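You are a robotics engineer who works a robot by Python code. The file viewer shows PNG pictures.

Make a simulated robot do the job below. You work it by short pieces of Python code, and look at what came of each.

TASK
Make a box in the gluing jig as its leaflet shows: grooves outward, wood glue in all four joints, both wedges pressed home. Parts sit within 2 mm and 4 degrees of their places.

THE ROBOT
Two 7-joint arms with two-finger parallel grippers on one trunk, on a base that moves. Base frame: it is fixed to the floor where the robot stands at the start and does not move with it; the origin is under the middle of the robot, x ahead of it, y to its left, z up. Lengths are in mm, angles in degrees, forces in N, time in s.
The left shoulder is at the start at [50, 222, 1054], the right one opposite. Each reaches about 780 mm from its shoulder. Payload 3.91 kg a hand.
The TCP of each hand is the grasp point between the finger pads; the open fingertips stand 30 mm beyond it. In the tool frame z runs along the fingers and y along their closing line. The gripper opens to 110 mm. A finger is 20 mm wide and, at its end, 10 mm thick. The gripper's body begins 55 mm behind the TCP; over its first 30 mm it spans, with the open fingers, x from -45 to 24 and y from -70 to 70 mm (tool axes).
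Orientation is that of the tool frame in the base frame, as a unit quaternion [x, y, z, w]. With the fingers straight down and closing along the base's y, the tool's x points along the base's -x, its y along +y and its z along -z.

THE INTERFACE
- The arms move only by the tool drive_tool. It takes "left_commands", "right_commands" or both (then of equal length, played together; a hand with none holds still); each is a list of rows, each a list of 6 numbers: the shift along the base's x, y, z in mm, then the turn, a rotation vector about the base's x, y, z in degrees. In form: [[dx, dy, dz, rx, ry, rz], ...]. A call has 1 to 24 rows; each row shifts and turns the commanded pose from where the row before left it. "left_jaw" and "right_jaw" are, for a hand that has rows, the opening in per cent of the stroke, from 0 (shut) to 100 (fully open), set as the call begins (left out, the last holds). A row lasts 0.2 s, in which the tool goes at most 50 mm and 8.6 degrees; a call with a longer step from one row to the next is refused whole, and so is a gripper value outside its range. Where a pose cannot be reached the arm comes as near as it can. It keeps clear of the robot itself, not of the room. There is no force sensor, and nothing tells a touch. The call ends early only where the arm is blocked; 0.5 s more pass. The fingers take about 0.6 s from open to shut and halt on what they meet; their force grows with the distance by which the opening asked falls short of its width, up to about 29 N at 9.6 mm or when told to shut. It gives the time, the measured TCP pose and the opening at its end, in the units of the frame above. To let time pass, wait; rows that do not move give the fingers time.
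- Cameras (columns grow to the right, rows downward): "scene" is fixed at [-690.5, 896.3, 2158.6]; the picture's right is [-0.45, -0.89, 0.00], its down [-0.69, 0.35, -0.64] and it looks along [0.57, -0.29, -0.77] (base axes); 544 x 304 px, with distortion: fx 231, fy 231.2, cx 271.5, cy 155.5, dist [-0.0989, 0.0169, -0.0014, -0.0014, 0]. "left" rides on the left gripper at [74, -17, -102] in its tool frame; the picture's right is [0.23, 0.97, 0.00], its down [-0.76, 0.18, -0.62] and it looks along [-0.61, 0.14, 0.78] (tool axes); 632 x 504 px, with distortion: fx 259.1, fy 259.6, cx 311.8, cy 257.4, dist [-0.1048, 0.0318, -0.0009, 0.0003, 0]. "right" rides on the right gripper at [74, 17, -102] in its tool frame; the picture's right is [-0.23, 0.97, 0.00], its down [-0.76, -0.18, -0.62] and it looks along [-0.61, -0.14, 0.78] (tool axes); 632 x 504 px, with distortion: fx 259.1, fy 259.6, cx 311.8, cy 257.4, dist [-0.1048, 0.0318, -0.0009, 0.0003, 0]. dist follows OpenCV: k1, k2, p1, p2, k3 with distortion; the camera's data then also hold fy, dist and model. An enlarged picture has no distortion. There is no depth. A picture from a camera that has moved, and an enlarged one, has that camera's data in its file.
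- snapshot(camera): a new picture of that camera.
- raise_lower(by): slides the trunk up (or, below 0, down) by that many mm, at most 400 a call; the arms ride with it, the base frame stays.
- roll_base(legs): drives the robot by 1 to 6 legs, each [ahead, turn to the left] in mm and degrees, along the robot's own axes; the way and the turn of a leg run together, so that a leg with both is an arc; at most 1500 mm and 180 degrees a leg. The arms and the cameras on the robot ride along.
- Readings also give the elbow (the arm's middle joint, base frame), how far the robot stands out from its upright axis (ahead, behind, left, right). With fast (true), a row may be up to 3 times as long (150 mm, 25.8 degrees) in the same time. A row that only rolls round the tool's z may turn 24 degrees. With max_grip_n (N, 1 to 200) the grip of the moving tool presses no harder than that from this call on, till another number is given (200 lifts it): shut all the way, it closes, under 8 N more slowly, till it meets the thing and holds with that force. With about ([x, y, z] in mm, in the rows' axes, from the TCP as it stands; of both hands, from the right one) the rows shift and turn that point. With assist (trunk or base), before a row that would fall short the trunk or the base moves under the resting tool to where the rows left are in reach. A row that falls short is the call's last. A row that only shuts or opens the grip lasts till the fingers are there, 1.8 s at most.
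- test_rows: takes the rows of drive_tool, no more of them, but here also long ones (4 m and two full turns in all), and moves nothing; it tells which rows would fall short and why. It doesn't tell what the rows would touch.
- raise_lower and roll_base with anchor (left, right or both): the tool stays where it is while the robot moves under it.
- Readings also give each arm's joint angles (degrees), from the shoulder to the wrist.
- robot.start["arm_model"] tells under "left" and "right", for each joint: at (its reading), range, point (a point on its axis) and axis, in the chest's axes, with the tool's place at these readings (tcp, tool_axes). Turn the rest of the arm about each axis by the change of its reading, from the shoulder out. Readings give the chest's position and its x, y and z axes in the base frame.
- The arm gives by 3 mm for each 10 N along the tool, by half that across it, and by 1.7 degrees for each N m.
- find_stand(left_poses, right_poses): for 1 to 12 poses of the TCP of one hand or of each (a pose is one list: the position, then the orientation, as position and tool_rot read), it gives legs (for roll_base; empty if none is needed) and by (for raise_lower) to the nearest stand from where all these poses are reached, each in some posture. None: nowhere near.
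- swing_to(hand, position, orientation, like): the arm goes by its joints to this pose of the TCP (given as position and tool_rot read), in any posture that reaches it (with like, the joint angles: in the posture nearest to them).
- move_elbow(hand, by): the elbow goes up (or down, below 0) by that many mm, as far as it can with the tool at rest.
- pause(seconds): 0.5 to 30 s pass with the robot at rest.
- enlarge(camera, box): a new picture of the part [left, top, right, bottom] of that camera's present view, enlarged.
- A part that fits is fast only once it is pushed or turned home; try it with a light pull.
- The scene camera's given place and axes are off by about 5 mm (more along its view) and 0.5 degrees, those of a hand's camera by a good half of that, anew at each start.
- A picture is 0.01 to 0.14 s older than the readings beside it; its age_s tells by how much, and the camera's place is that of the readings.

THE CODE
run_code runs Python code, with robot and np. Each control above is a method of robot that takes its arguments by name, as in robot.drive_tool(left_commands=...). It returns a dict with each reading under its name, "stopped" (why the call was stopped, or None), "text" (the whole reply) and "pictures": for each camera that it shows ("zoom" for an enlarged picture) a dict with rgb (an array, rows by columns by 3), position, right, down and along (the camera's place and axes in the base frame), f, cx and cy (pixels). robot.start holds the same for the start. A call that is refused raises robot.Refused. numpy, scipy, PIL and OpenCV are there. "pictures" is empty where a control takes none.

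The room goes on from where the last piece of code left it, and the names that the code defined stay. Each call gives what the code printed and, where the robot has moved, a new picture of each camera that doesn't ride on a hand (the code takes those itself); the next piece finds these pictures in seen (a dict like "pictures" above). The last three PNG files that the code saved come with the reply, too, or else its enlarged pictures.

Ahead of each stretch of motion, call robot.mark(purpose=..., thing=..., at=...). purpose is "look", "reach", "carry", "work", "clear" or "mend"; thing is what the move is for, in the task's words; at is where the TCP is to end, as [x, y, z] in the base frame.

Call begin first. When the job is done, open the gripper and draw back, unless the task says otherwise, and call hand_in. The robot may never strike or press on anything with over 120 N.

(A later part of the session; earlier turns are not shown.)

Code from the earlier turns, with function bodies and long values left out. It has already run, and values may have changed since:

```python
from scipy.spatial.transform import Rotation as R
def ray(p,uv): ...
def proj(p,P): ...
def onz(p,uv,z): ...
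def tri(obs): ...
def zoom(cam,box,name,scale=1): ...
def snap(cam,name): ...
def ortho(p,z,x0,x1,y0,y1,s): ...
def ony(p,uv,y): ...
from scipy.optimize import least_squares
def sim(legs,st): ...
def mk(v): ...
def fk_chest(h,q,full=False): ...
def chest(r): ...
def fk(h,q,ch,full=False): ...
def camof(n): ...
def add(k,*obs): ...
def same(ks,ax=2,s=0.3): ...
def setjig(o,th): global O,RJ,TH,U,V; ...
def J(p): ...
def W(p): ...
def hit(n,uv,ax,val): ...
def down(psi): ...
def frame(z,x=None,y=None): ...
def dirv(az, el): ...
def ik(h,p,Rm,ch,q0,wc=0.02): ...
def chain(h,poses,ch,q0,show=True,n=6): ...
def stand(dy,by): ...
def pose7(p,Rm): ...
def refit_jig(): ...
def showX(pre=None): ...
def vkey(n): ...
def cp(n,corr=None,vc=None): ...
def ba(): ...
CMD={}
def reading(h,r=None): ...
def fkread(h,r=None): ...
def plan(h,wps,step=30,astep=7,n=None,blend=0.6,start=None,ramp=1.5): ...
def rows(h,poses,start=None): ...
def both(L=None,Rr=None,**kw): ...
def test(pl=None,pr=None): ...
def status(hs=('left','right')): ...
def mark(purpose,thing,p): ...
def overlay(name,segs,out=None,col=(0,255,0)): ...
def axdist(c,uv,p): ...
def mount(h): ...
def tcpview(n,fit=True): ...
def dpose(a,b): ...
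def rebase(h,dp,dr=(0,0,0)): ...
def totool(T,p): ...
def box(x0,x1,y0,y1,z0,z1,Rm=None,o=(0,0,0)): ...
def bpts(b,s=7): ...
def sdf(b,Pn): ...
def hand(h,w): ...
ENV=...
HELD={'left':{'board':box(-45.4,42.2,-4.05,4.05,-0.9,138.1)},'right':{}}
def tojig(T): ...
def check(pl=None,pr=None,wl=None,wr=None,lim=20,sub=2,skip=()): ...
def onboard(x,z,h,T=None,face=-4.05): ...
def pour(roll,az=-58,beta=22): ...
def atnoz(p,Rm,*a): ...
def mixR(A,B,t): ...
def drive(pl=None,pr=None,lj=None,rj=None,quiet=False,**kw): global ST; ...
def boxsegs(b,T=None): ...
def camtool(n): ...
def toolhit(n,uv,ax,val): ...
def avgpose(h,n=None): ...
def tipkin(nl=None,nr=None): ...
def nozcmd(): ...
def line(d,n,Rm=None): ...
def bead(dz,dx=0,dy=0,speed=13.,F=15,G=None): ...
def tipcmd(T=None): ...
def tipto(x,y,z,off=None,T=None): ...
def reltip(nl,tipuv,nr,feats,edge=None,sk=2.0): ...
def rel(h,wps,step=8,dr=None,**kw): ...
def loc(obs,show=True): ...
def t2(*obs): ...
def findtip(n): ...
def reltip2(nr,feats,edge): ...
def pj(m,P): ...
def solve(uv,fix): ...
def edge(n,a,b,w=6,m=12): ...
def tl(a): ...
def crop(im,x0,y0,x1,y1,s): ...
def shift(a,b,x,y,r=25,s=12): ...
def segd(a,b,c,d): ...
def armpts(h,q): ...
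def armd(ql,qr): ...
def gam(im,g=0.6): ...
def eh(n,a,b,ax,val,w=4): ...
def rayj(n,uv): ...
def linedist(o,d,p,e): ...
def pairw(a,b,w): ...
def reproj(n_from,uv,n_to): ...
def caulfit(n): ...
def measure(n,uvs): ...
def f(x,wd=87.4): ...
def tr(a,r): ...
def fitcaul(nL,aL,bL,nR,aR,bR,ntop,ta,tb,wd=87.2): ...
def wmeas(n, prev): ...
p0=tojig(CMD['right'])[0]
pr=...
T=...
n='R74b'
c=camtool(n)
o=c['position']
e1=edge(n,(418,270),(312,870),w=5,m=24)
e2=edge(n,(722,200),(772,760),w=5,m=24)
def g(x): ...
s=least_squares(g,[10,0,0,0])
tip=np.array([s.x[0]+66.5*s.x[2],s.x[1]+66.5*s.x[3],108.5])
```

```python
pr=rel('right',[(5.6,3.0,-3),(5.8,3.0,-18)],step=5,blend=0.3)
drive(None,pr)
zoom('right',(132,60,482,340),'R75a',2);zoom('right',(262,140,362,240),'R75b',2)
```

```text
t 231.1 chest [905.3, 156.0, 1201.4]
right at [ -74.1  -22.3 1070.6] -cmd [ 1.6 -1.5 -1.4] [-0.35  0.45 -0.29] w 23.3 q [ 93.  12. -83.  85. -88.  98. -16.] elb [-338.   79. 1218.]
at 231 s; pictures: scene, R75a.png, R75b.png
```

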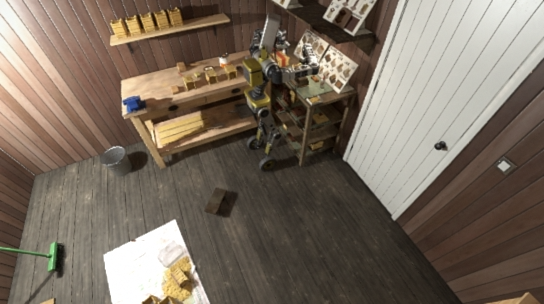

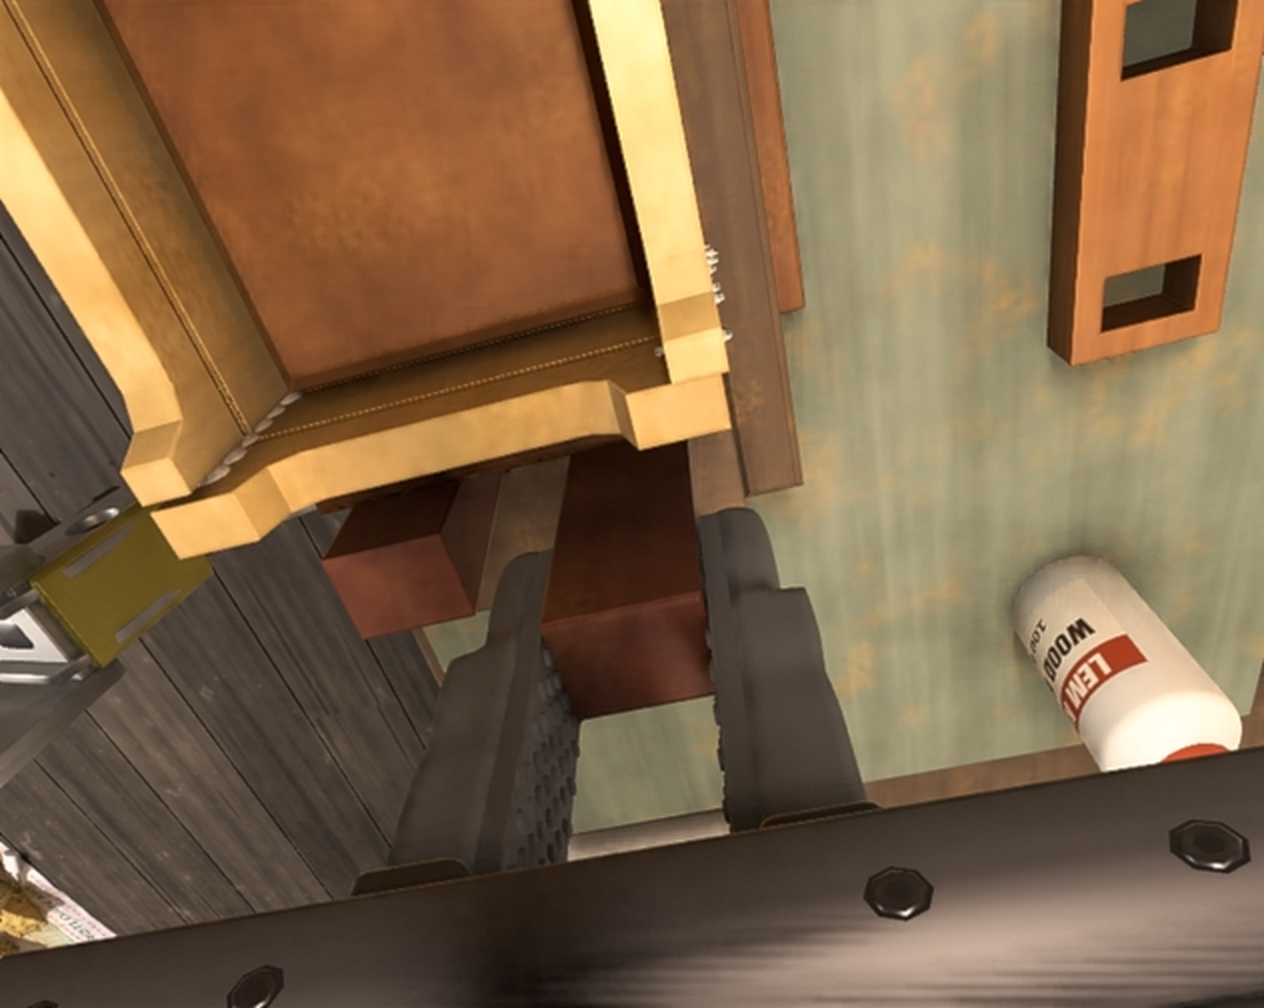

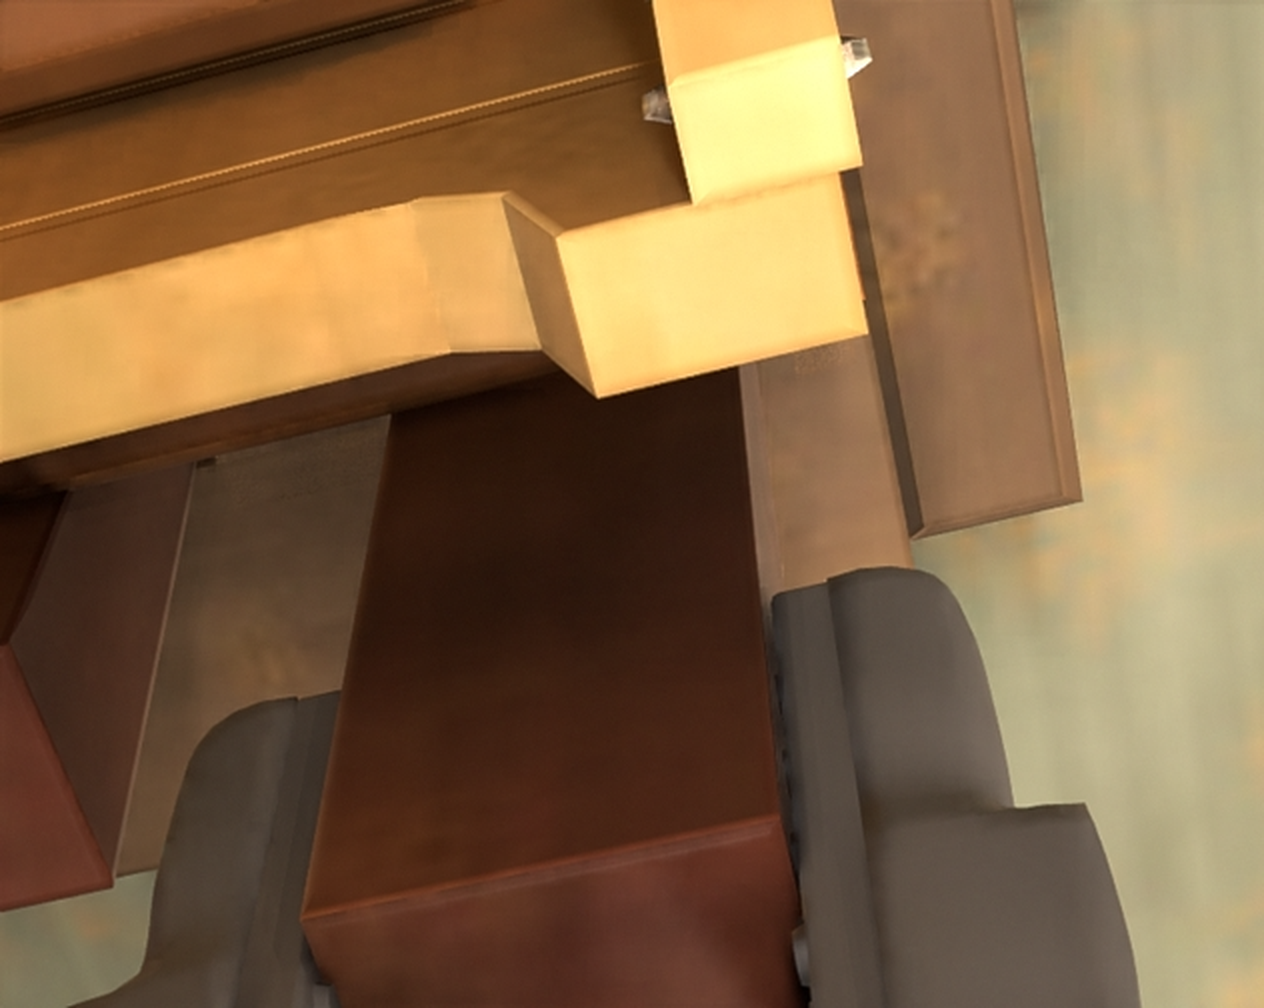

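```python
p0=tojig(CMD['right'])[0];print(p0)
pr=plan('right',[((p0[0]+0.3,p0[1],1044),down(0),9),((p0[0]+0.6,p0[1],1023.5),down(0),4)],blend=0.4)
mark('work','wedge',(-72,-23.8,1032))
drive(None,pr)
zoom('right',(132,60,482,340),'R76a',2);zoom('right',(100,0,420,260),'R76c',2)
```

```text
[ -75.7  -20.8 1072. ]
t 233.4 chest [904.2, 157.8, 1202.3]
right at [ -72.9  -22.2 1033.5] -cmd [ 2.2 -1.4 10. ] [-0.46  0.22 -0.29] w 23.3 q [ 89.  12. -85.  86. -92.  95. -16.] elb [-342.   79. 1196.]
at 233 s; pictures: scene, R76a.png, R76c.png
```

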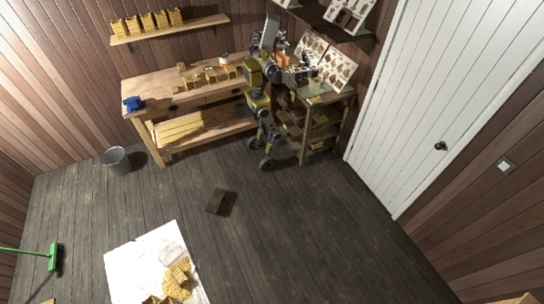

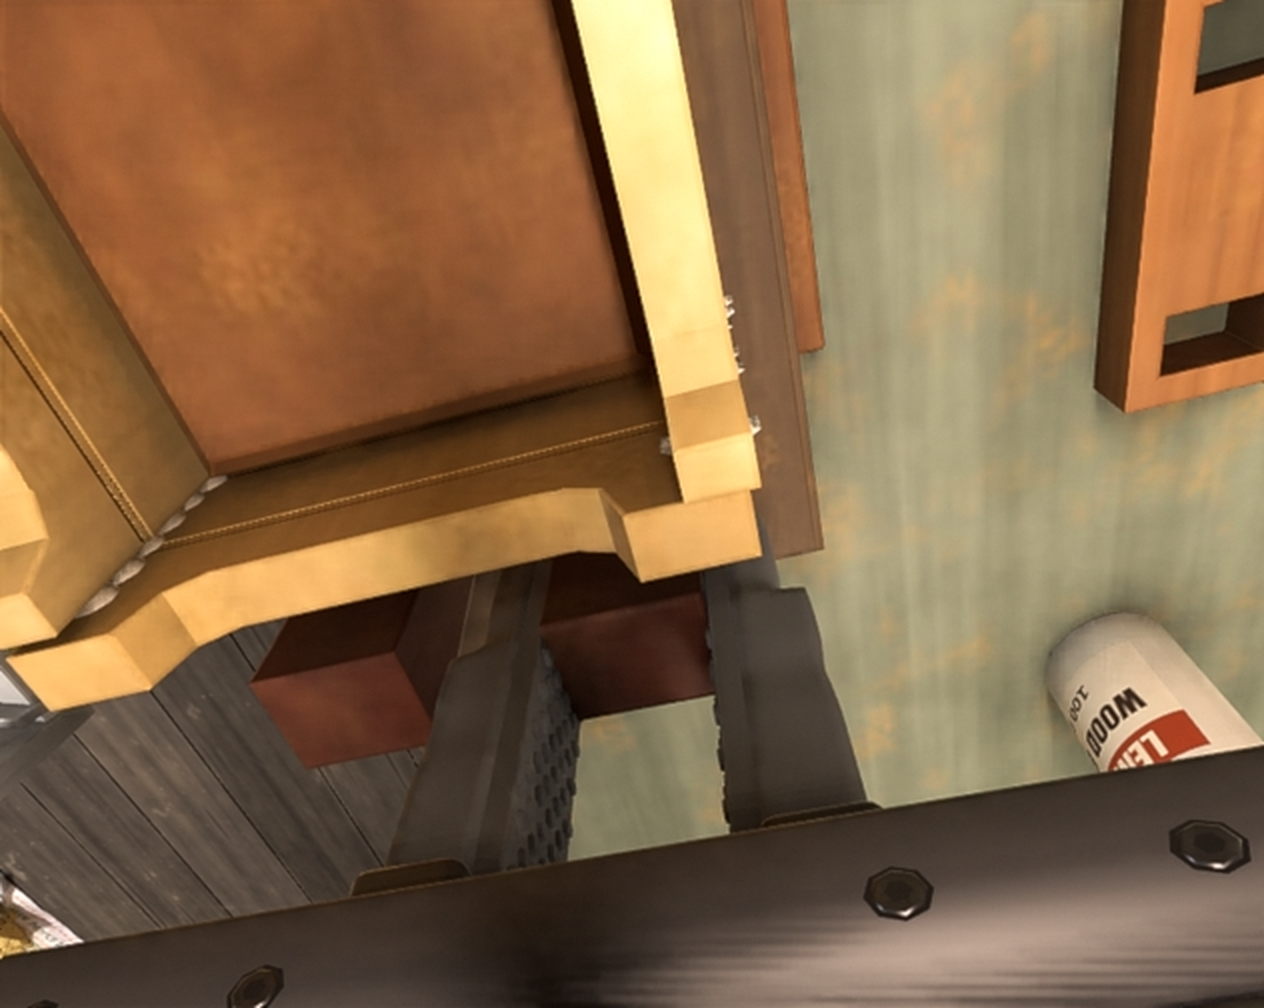

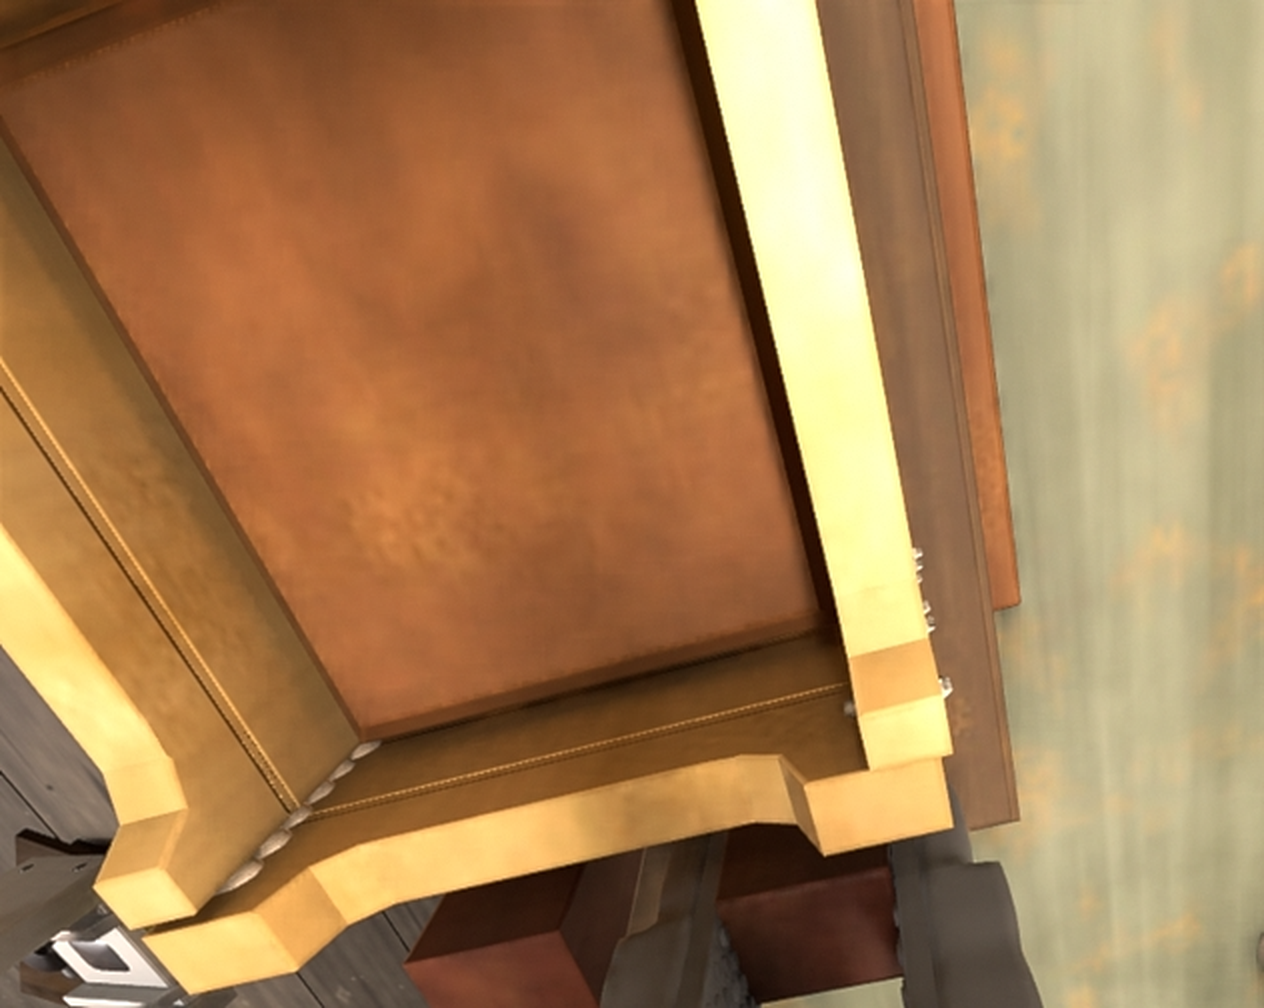

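```python
print('w2',[toolhit('R76a',u,0,10.6).round(1).tolist() for u in [(251,683),(396,652)]],'w1',[toolhit('R76a',u,0,10.6).round(1).tolist() for u in [(541,623),(703,590)]])
p0=tojig(CMD['right'])[0]
drive(None,plan('right',[((p0[0],p0[1],1034.5),down(0))],n=2),quiet=True)
drive(None,[CMD['right']],rj=27,quiet=True)
HELD['right']={}
drive(None,plan('right',[((p0[0]+0.5,p0[1]-0.3,1069),down(0))],step=16),quiet=True)
a=plan('right',[((p0[0]+1.6,p0[1]-0.6,1066.5),down(0))],n=3)
drive(None,a,rj=0)
zoom('right',(132,60,482,340),'R77a',2)
```

```text
w2 [[10.6, -58.4, 4.7], [10.6, -34.4, 4.9]] w1 [[10.6, -11.5, 4.5], [10.6, 12.7, 4.3]]
t 237.0 chest [905.8, 156.1, 1202.0]
right at [ -71.4  -22.9 1065.4] -cmd [ 2.1 -1.5 -1.1] [-0.35  0.22 -0.18] w 0.0 q [ 92.  12. -83.  85. -89.  98. -16.] elb [-337.   77. 1216.]
at 237 s; pictures: scene, R77a.png
```

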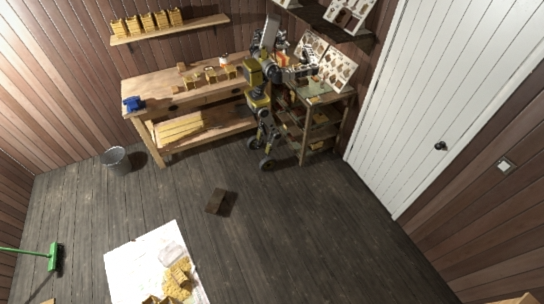

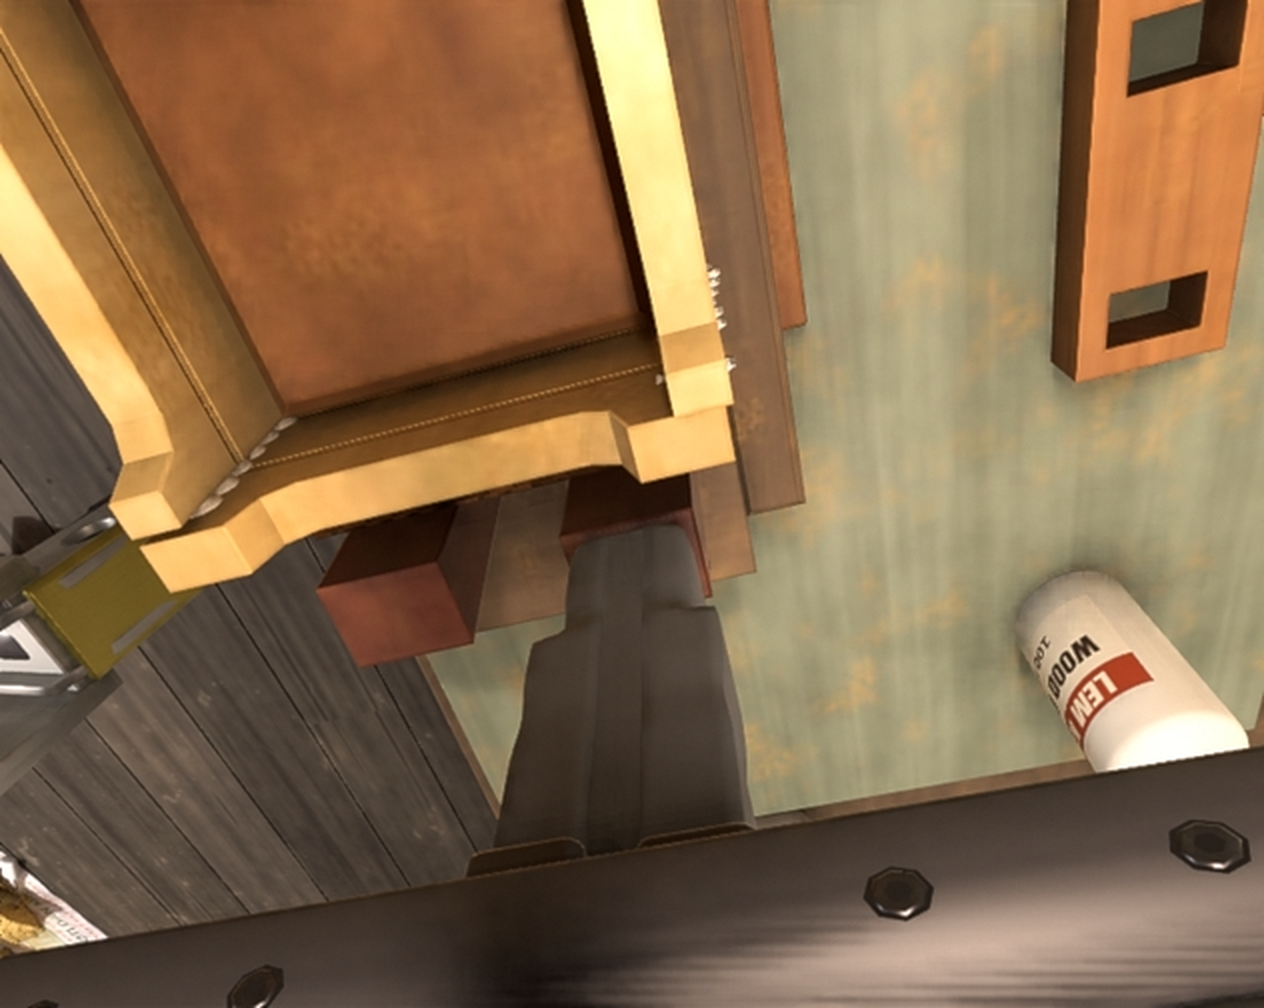

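```python
p0=tojig(CMD['right'])[0]
a=plan('right',[((p0[0],p0[1],1060.5),down(0),3),((p0[0],p0[1]-0.3,1038.5),down(0),3.5)],blend=0.3)
mark('work','wedge',(-70.5,-23.8,1059.5))
drive(None,a+[a[-1]]*2)
zoom('right',(132,60,482,340),'R78a',2);zoom('right',(205,170,365,270),'R78b',2)
```

```text
t 239.5 chest [903.8, 159.6, 1201.3]
right at [ -70.5  -21.5 1060.2] -cmd [ 3.   0.2 21.7] [-1.03 -0.13 -0.29] w 0.0 q [ 92.  12. -83.  85. -90.  97. -16.] elb [-342.   77. 1210.]
at 240 s; pictures: scene, R78a.png, R78b.png
```

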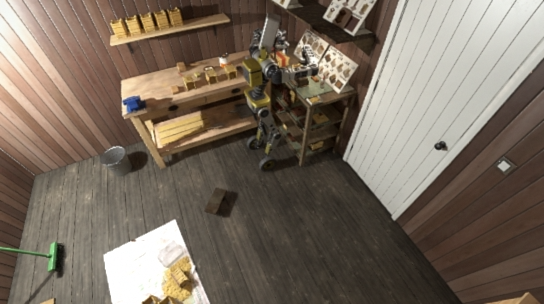

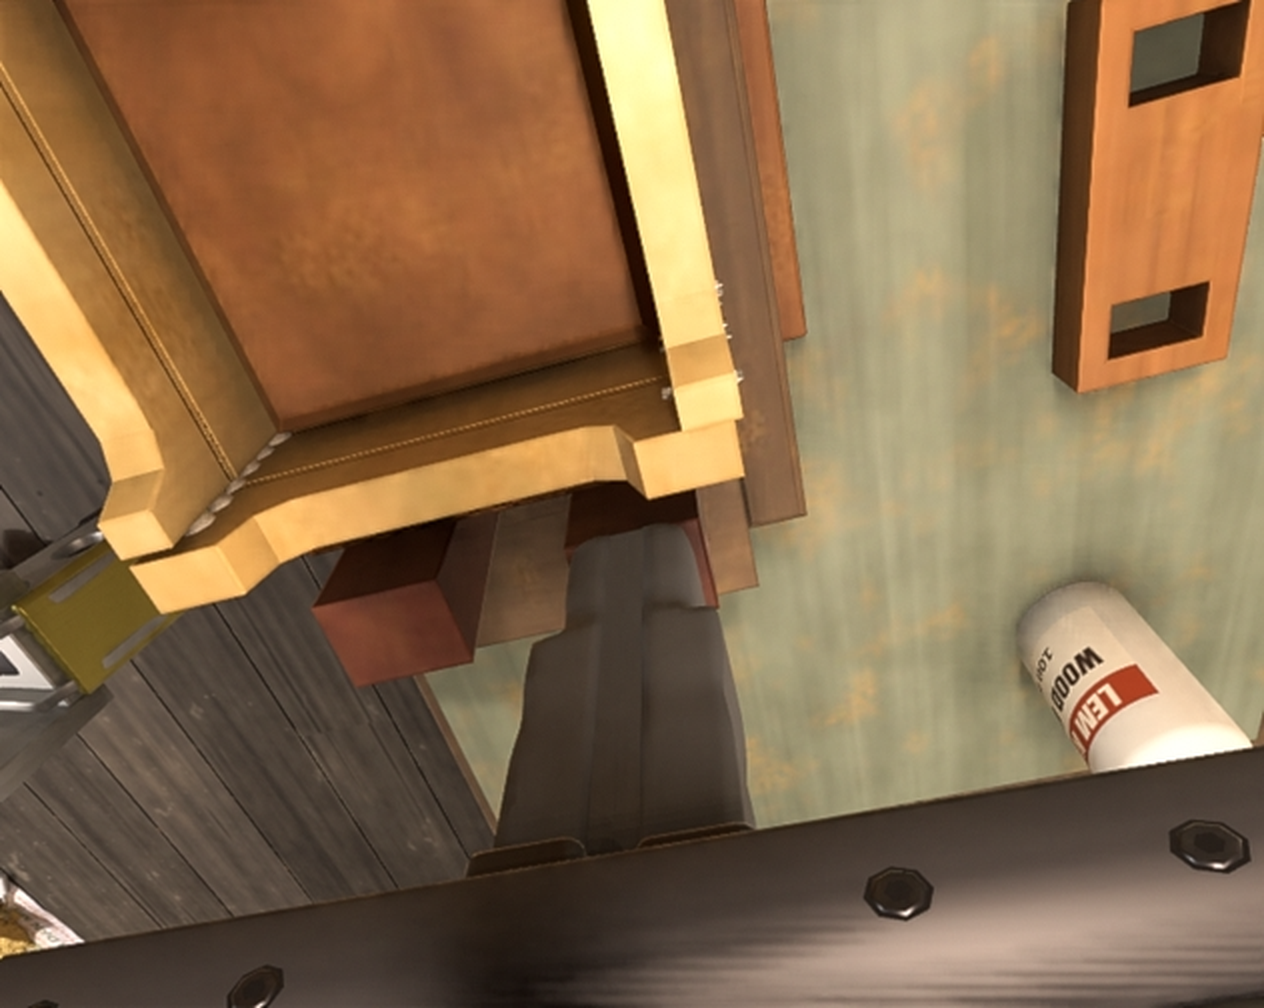

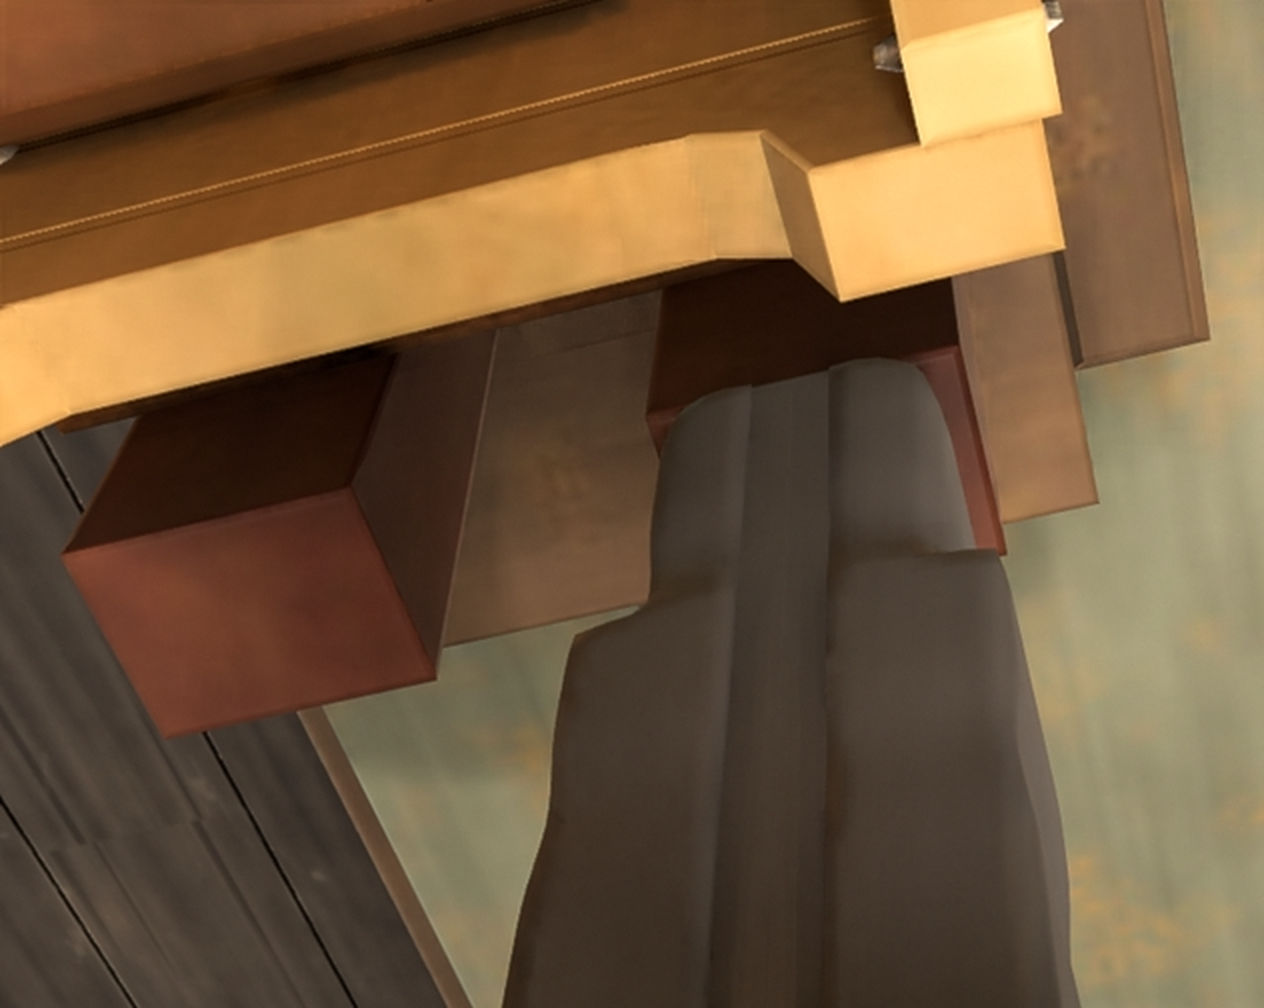

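```python
T=loc([('R78b','wb_b-',(1099,503)),('R78a','wb_f-',(416,676)),('R78b',(-109.4,-61.4,939.3),(1210,340)),('R78a',(-45.1,44.0,1051.5),(162,613)),('R78b',(-45.1,-43.4,1051.5),(1064,249)),('R78a',(-35.3,35.3,1007.6),(280,430))])
for u in [(63,553),(353,484),(646,415),(960,345)]: print(hit('R78b',u,0,-60.9))
for u in [(166,737),(438,680),(1006,555)]: print(hit('R78b',u,0,-79.3))
```

```text
loc max res mm 3.17 tcp [ -70.2  -21.1 1056.8] -cmd [ 3.3  0.6 18.3] [-1.83 -0.78 -0.25]
[ -60.9   35.2 1025.8]
[ -60.9   11.5 1025.9]
[ -60.9  -11.5 1026.1]
[ -60.9  -35.2 1027. ]
[ -79.3   35.6 1025.1]
[ -79.3   11.8 1025.8]
[ -79.3  -35.  1026.2]
at 240 s; pictures: none, as the robot has not moved
```

```python
T=loc([('R78b','wb_b-',(1099,503)),('R78b',(-109.4,-61.4,939.3),(1210,340)),('R78a',(-45.1,44.0,1051.5),(162,613)),('R78b',(-45.1,-43.4,1051.5),(1064,249)),('R78a',(-35.3,35.3,1007.6),(280,430)),('R78a',(-36.1,-151.7,912),(1129,106))])
for u in [(63,553),(353,484),(646,415),(960,345)]: print(hit('R78b',u,0,-60.9))
for u in [(166,737),(438,680),(1006,555)]: print(hit('R78b',u,0,-79.3))
```

```text
loc max res mm 0.28 tcp [ -69.3  -21.9 1059. ] -cmd [ 4.2 -0.2 20.5] [-0.87 -0.36 -0.05]
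[ -60.9   35.6 1027.8]
[ -60.9   11.8 1027.4]
[ -60.9  -11.4 1027. ]
[ -60.9  -35.3 1027.3]
[ -79.3   35.8 1027.5]
[ -79.3   11.9 1027.6]
[ -79.3  -35.2 1027. ]
at 240 s; pictures: none, as the robot has not moved
```

```python
p0=tojig(CMD['right'])[0]
ENV['w1']=box(-79.8,-61,-36,-11.5,923,1028)
Rb=R.from_rotvec([0,-55,0],degrees=True).as_matrix()@down(0)
a=plan('right',[((p0[0]-1,p0[1],1080),down(0))],step=14)
b=plan('right',[((-110,-15,1105),mixR(down(0),Rb,.25)),((-225,10,1115),Rb)],step=30,astep=7,start=a[-1],blend=0.5)
check(None,a+b,wr=110,lim=20);test(None,a+b)
mark('clear','wedge',(-225,10,1115))
drive(None,a,quiet=True);drive(None,b,rj=100)
snap('right','R79');zoom('right',(180,0,440,200),'R79a',2)
```

```text
clearance [((-2.7, 1.0), ('R:tip-1', 'w2')), ((4.5, 0.5), ('R:fin-1', 'w2')), ((4.6, 0.5), ('R:tip-1', 'caul')), ((17.3, 0.5), ('R:fin-1', 'B')), ((18.3, 0.5), ('R:tip-1', 'B')), ((19.0, 0.5), ('R:base-1', 'B'))]
15 rows: every row is in reach
t 243.2 chest [906.1, 156.2, 1201.0]
right at [-222.    10.7 1114.9] -cmd [ 3.   0.7 -0.1] [ 0.09  0.33 -0.55] w 110.0 q [ 64.  61. -53. 110. -58.  68. -48.] elb [-552.  224. 1142.]
at 243 s; pictures: scene, R79.png, R79a.png
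```

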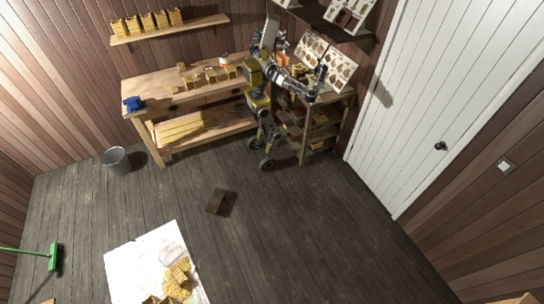

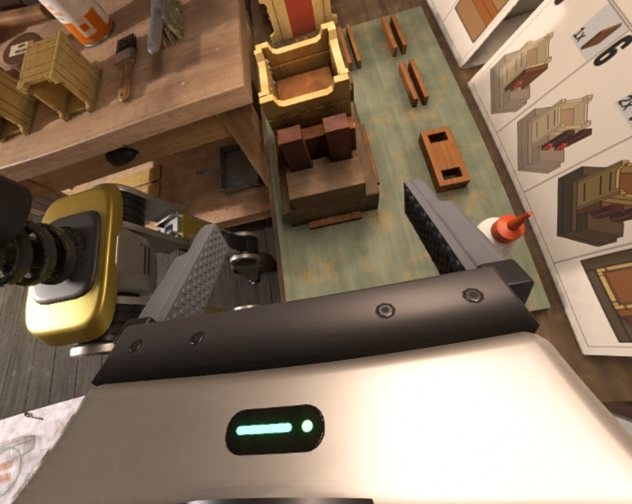

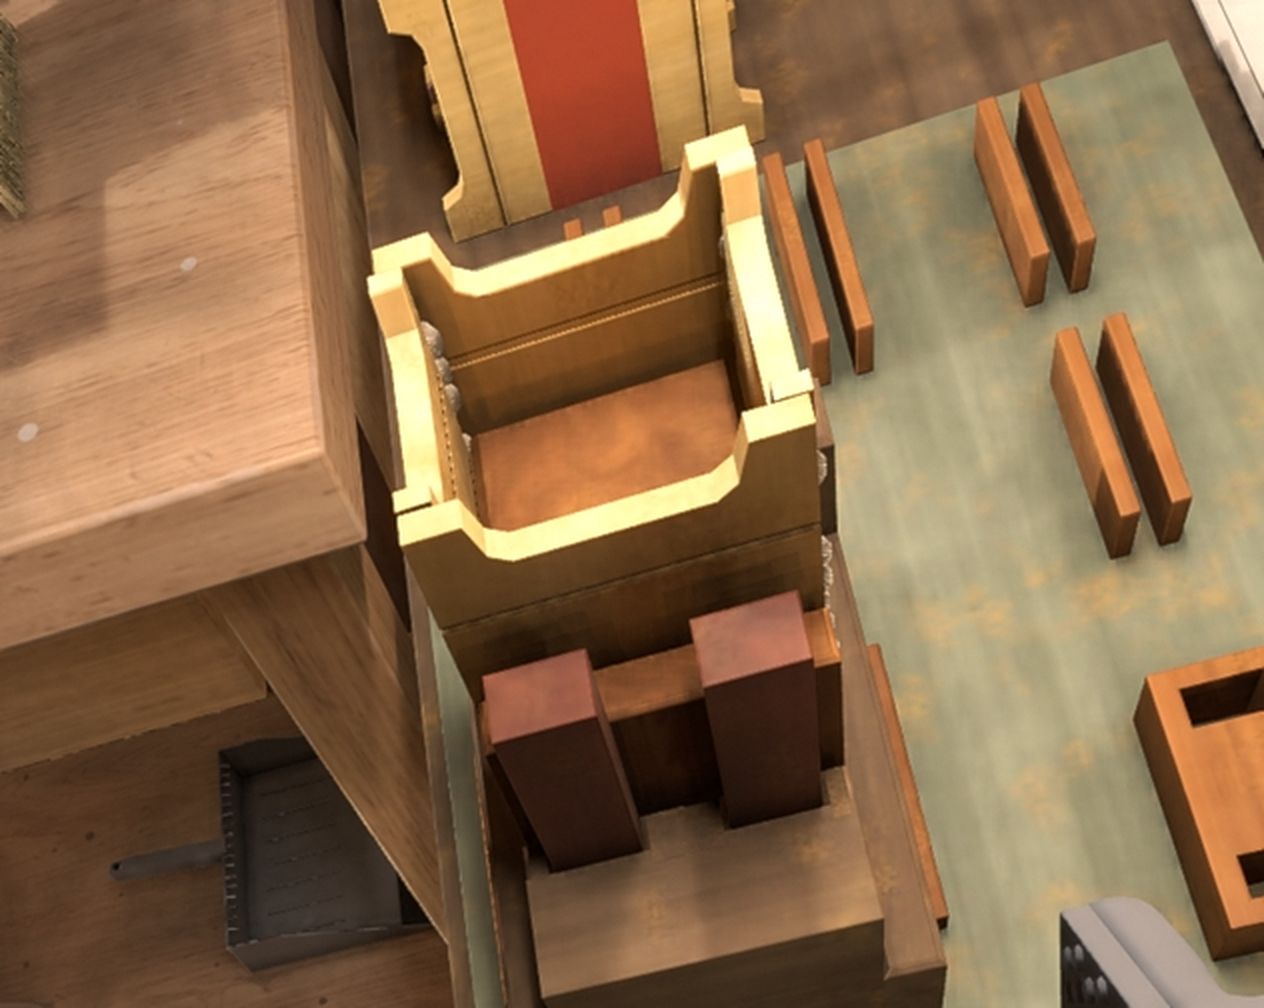

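```python
zoom('right',(245,15,365,115),'R79b',2);zoom('right',(260,105,400,235),'R79c',2)
```

```text
at 243 s; pictures: R79b.png, R79c.png
```

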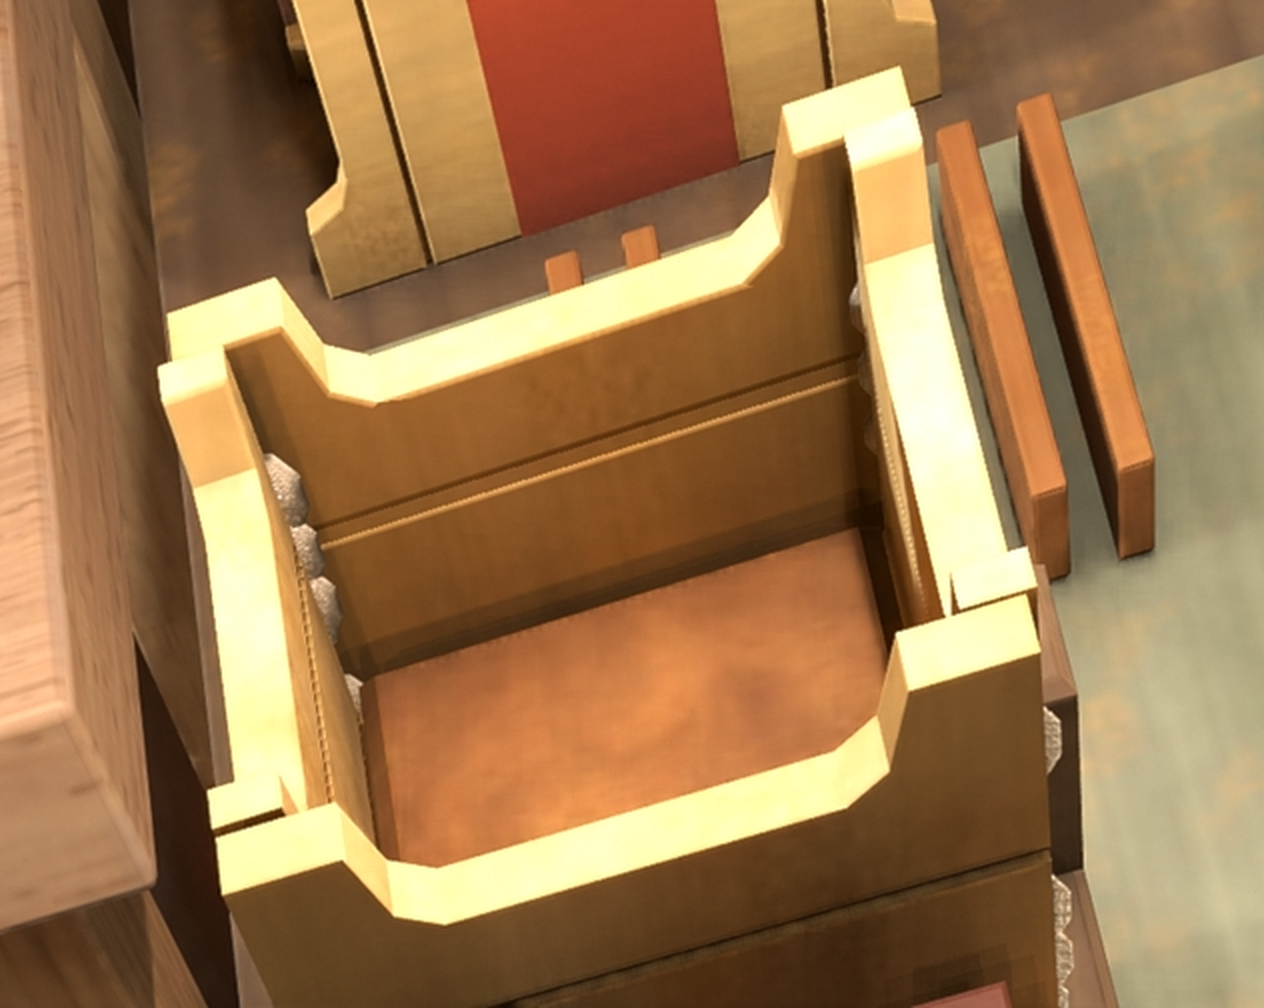

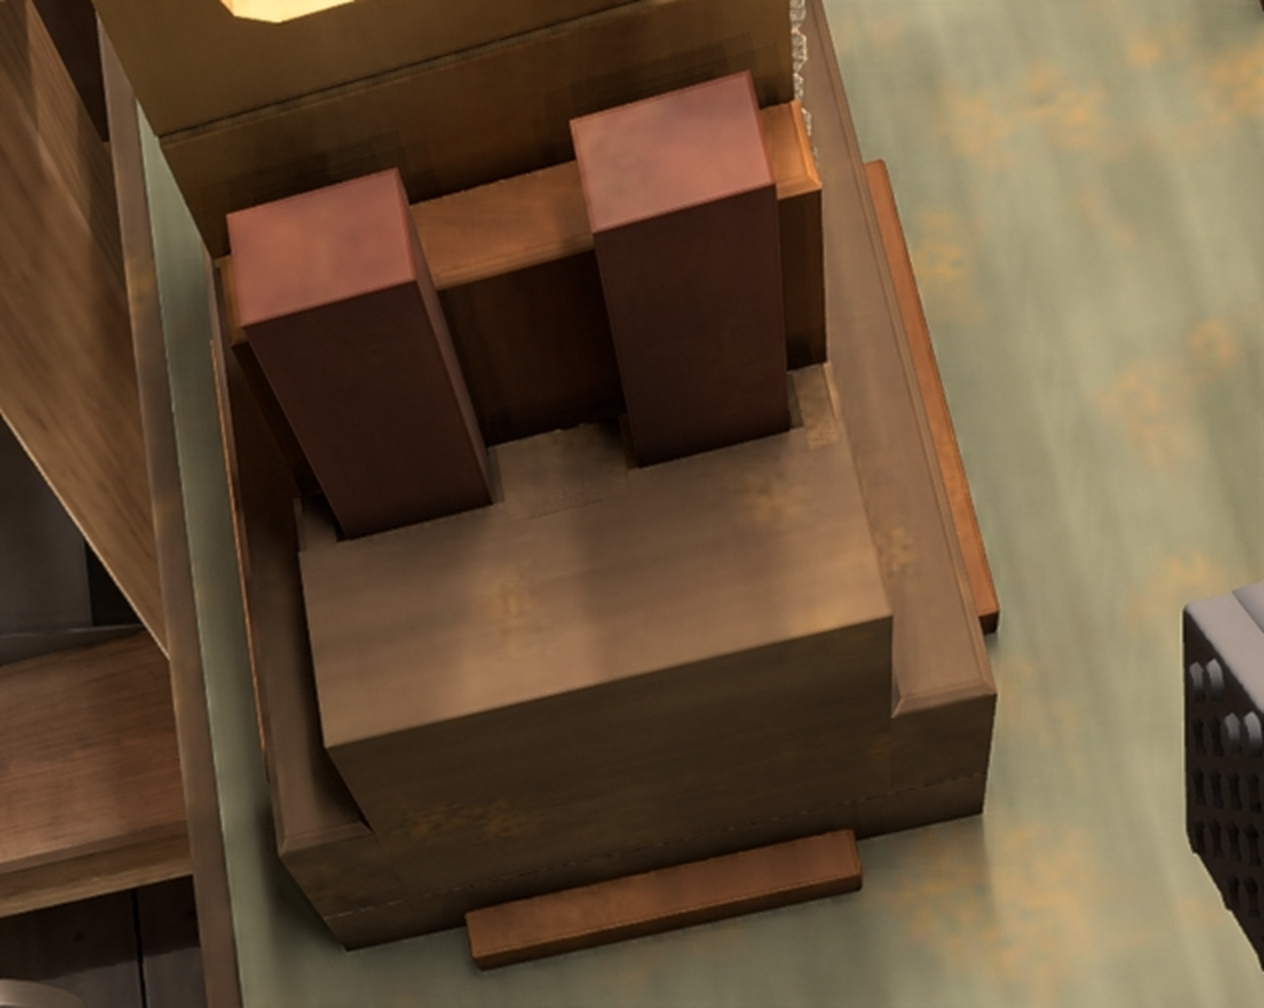

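```python
T=loc([('R79c','wb_b-',(892,615)),('R79c','wb_f-',(326,747)),('R79c',(-109.4,-61.4,939.3),(997,692)),('R79c','rail_f-',(279,854)),('R79c',(-109.4,-61.4,894),(983,814)),('R79c','base_f-',(347,951)),('R79b',(43.6,-61.4,969),(1079,694)),('R79b',(33.4,33.4,1009.7),(376,678)),('R79b',(33.4,-33.4,1009.7),(860,530))])
oA=pairw(('R79b',(167,315)),('R79b',(901,66)),87.4);oB=pairw(('R79b',(224,896)),('R79b',(1042,654)),87.4);print('A outer',oA,'B outer',oB)
z=1051.2
for nm,us in dict(A=[(167,315),(901,66)],B=[(224,896),(1042,654),(217,836),(1029,595)],Nf=[(159,368),(224,346),(213,828)],Nb=[(915,108),(844,136),(1036,586),(957,610)]).items(): print(nm,[hit('R79b',u,2,z).tolist() for u in us])
print('wedges',[hit('R79c',u,0,-60.9).tolist() for u in [(227,215),(398,169),(570,121),(749,70)]],[hit('R79c',u,0,-79.3).tolist() for u in [(242,327),(417,279),(592,233),(777,182)]])
print('caul',[hit('R79c',u,0,-60.9).tolist() for u in [(232,346),(822,188)]])
```

```text
loc max res mm 0.72 tcp [-221.4    8.8 1112.7] -cmd [ 3.6 -1.2 -2.3] [ 0.1   0.31 -0.52]
A outer [[42.23, 43.25, 1051.65], [42.28, -44.15, 1051.65]] B outer [[-45.65, 44.13, 1051.36], [-45.92, -43.27, 1051.36]]
A [[43.0, 43.4, 1051.2], [43.0, -44.2, 1051.2]]
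B [[-45.5, 44.2, 1051.2], [-45.7, -43.3, 1051.2], [-37.1, 44.2, 1051.2], [-37.7, -43.5, 1051.2]]
Nf [[34.9, 45.0, 1051.2], [34.9, 37.0, 1051.2], [-35.8, 44.6, 1051.2]]
Nb [[35.8, -44.6, 1051.2], [35.2, -36.4, 1051.2], [-36.8, -44.4, 1051.2], [-36.8, -36.2, 1051.2]]
wedges [[-60.9, 35.8, 1027.8], [-60.9, 12.0, 1027.5], [-60.9, -11.5, 1027.6], [-60.9, -35.2, 1027.8]] [[-79.3, 35.8, 1027.7], [-79.3, 11.8, 1027.9], [-79.3, -11.4, 1027.7], [-79.3, -35.4, 1027.9]]
caul [[-60.9, 43.1, 1004.2], [-60.9, -44.0, 1004.2]]
at 243 s; pictures: none, as the robot has not moved
```

Request:
hand_in()

```text
Handed in.
```

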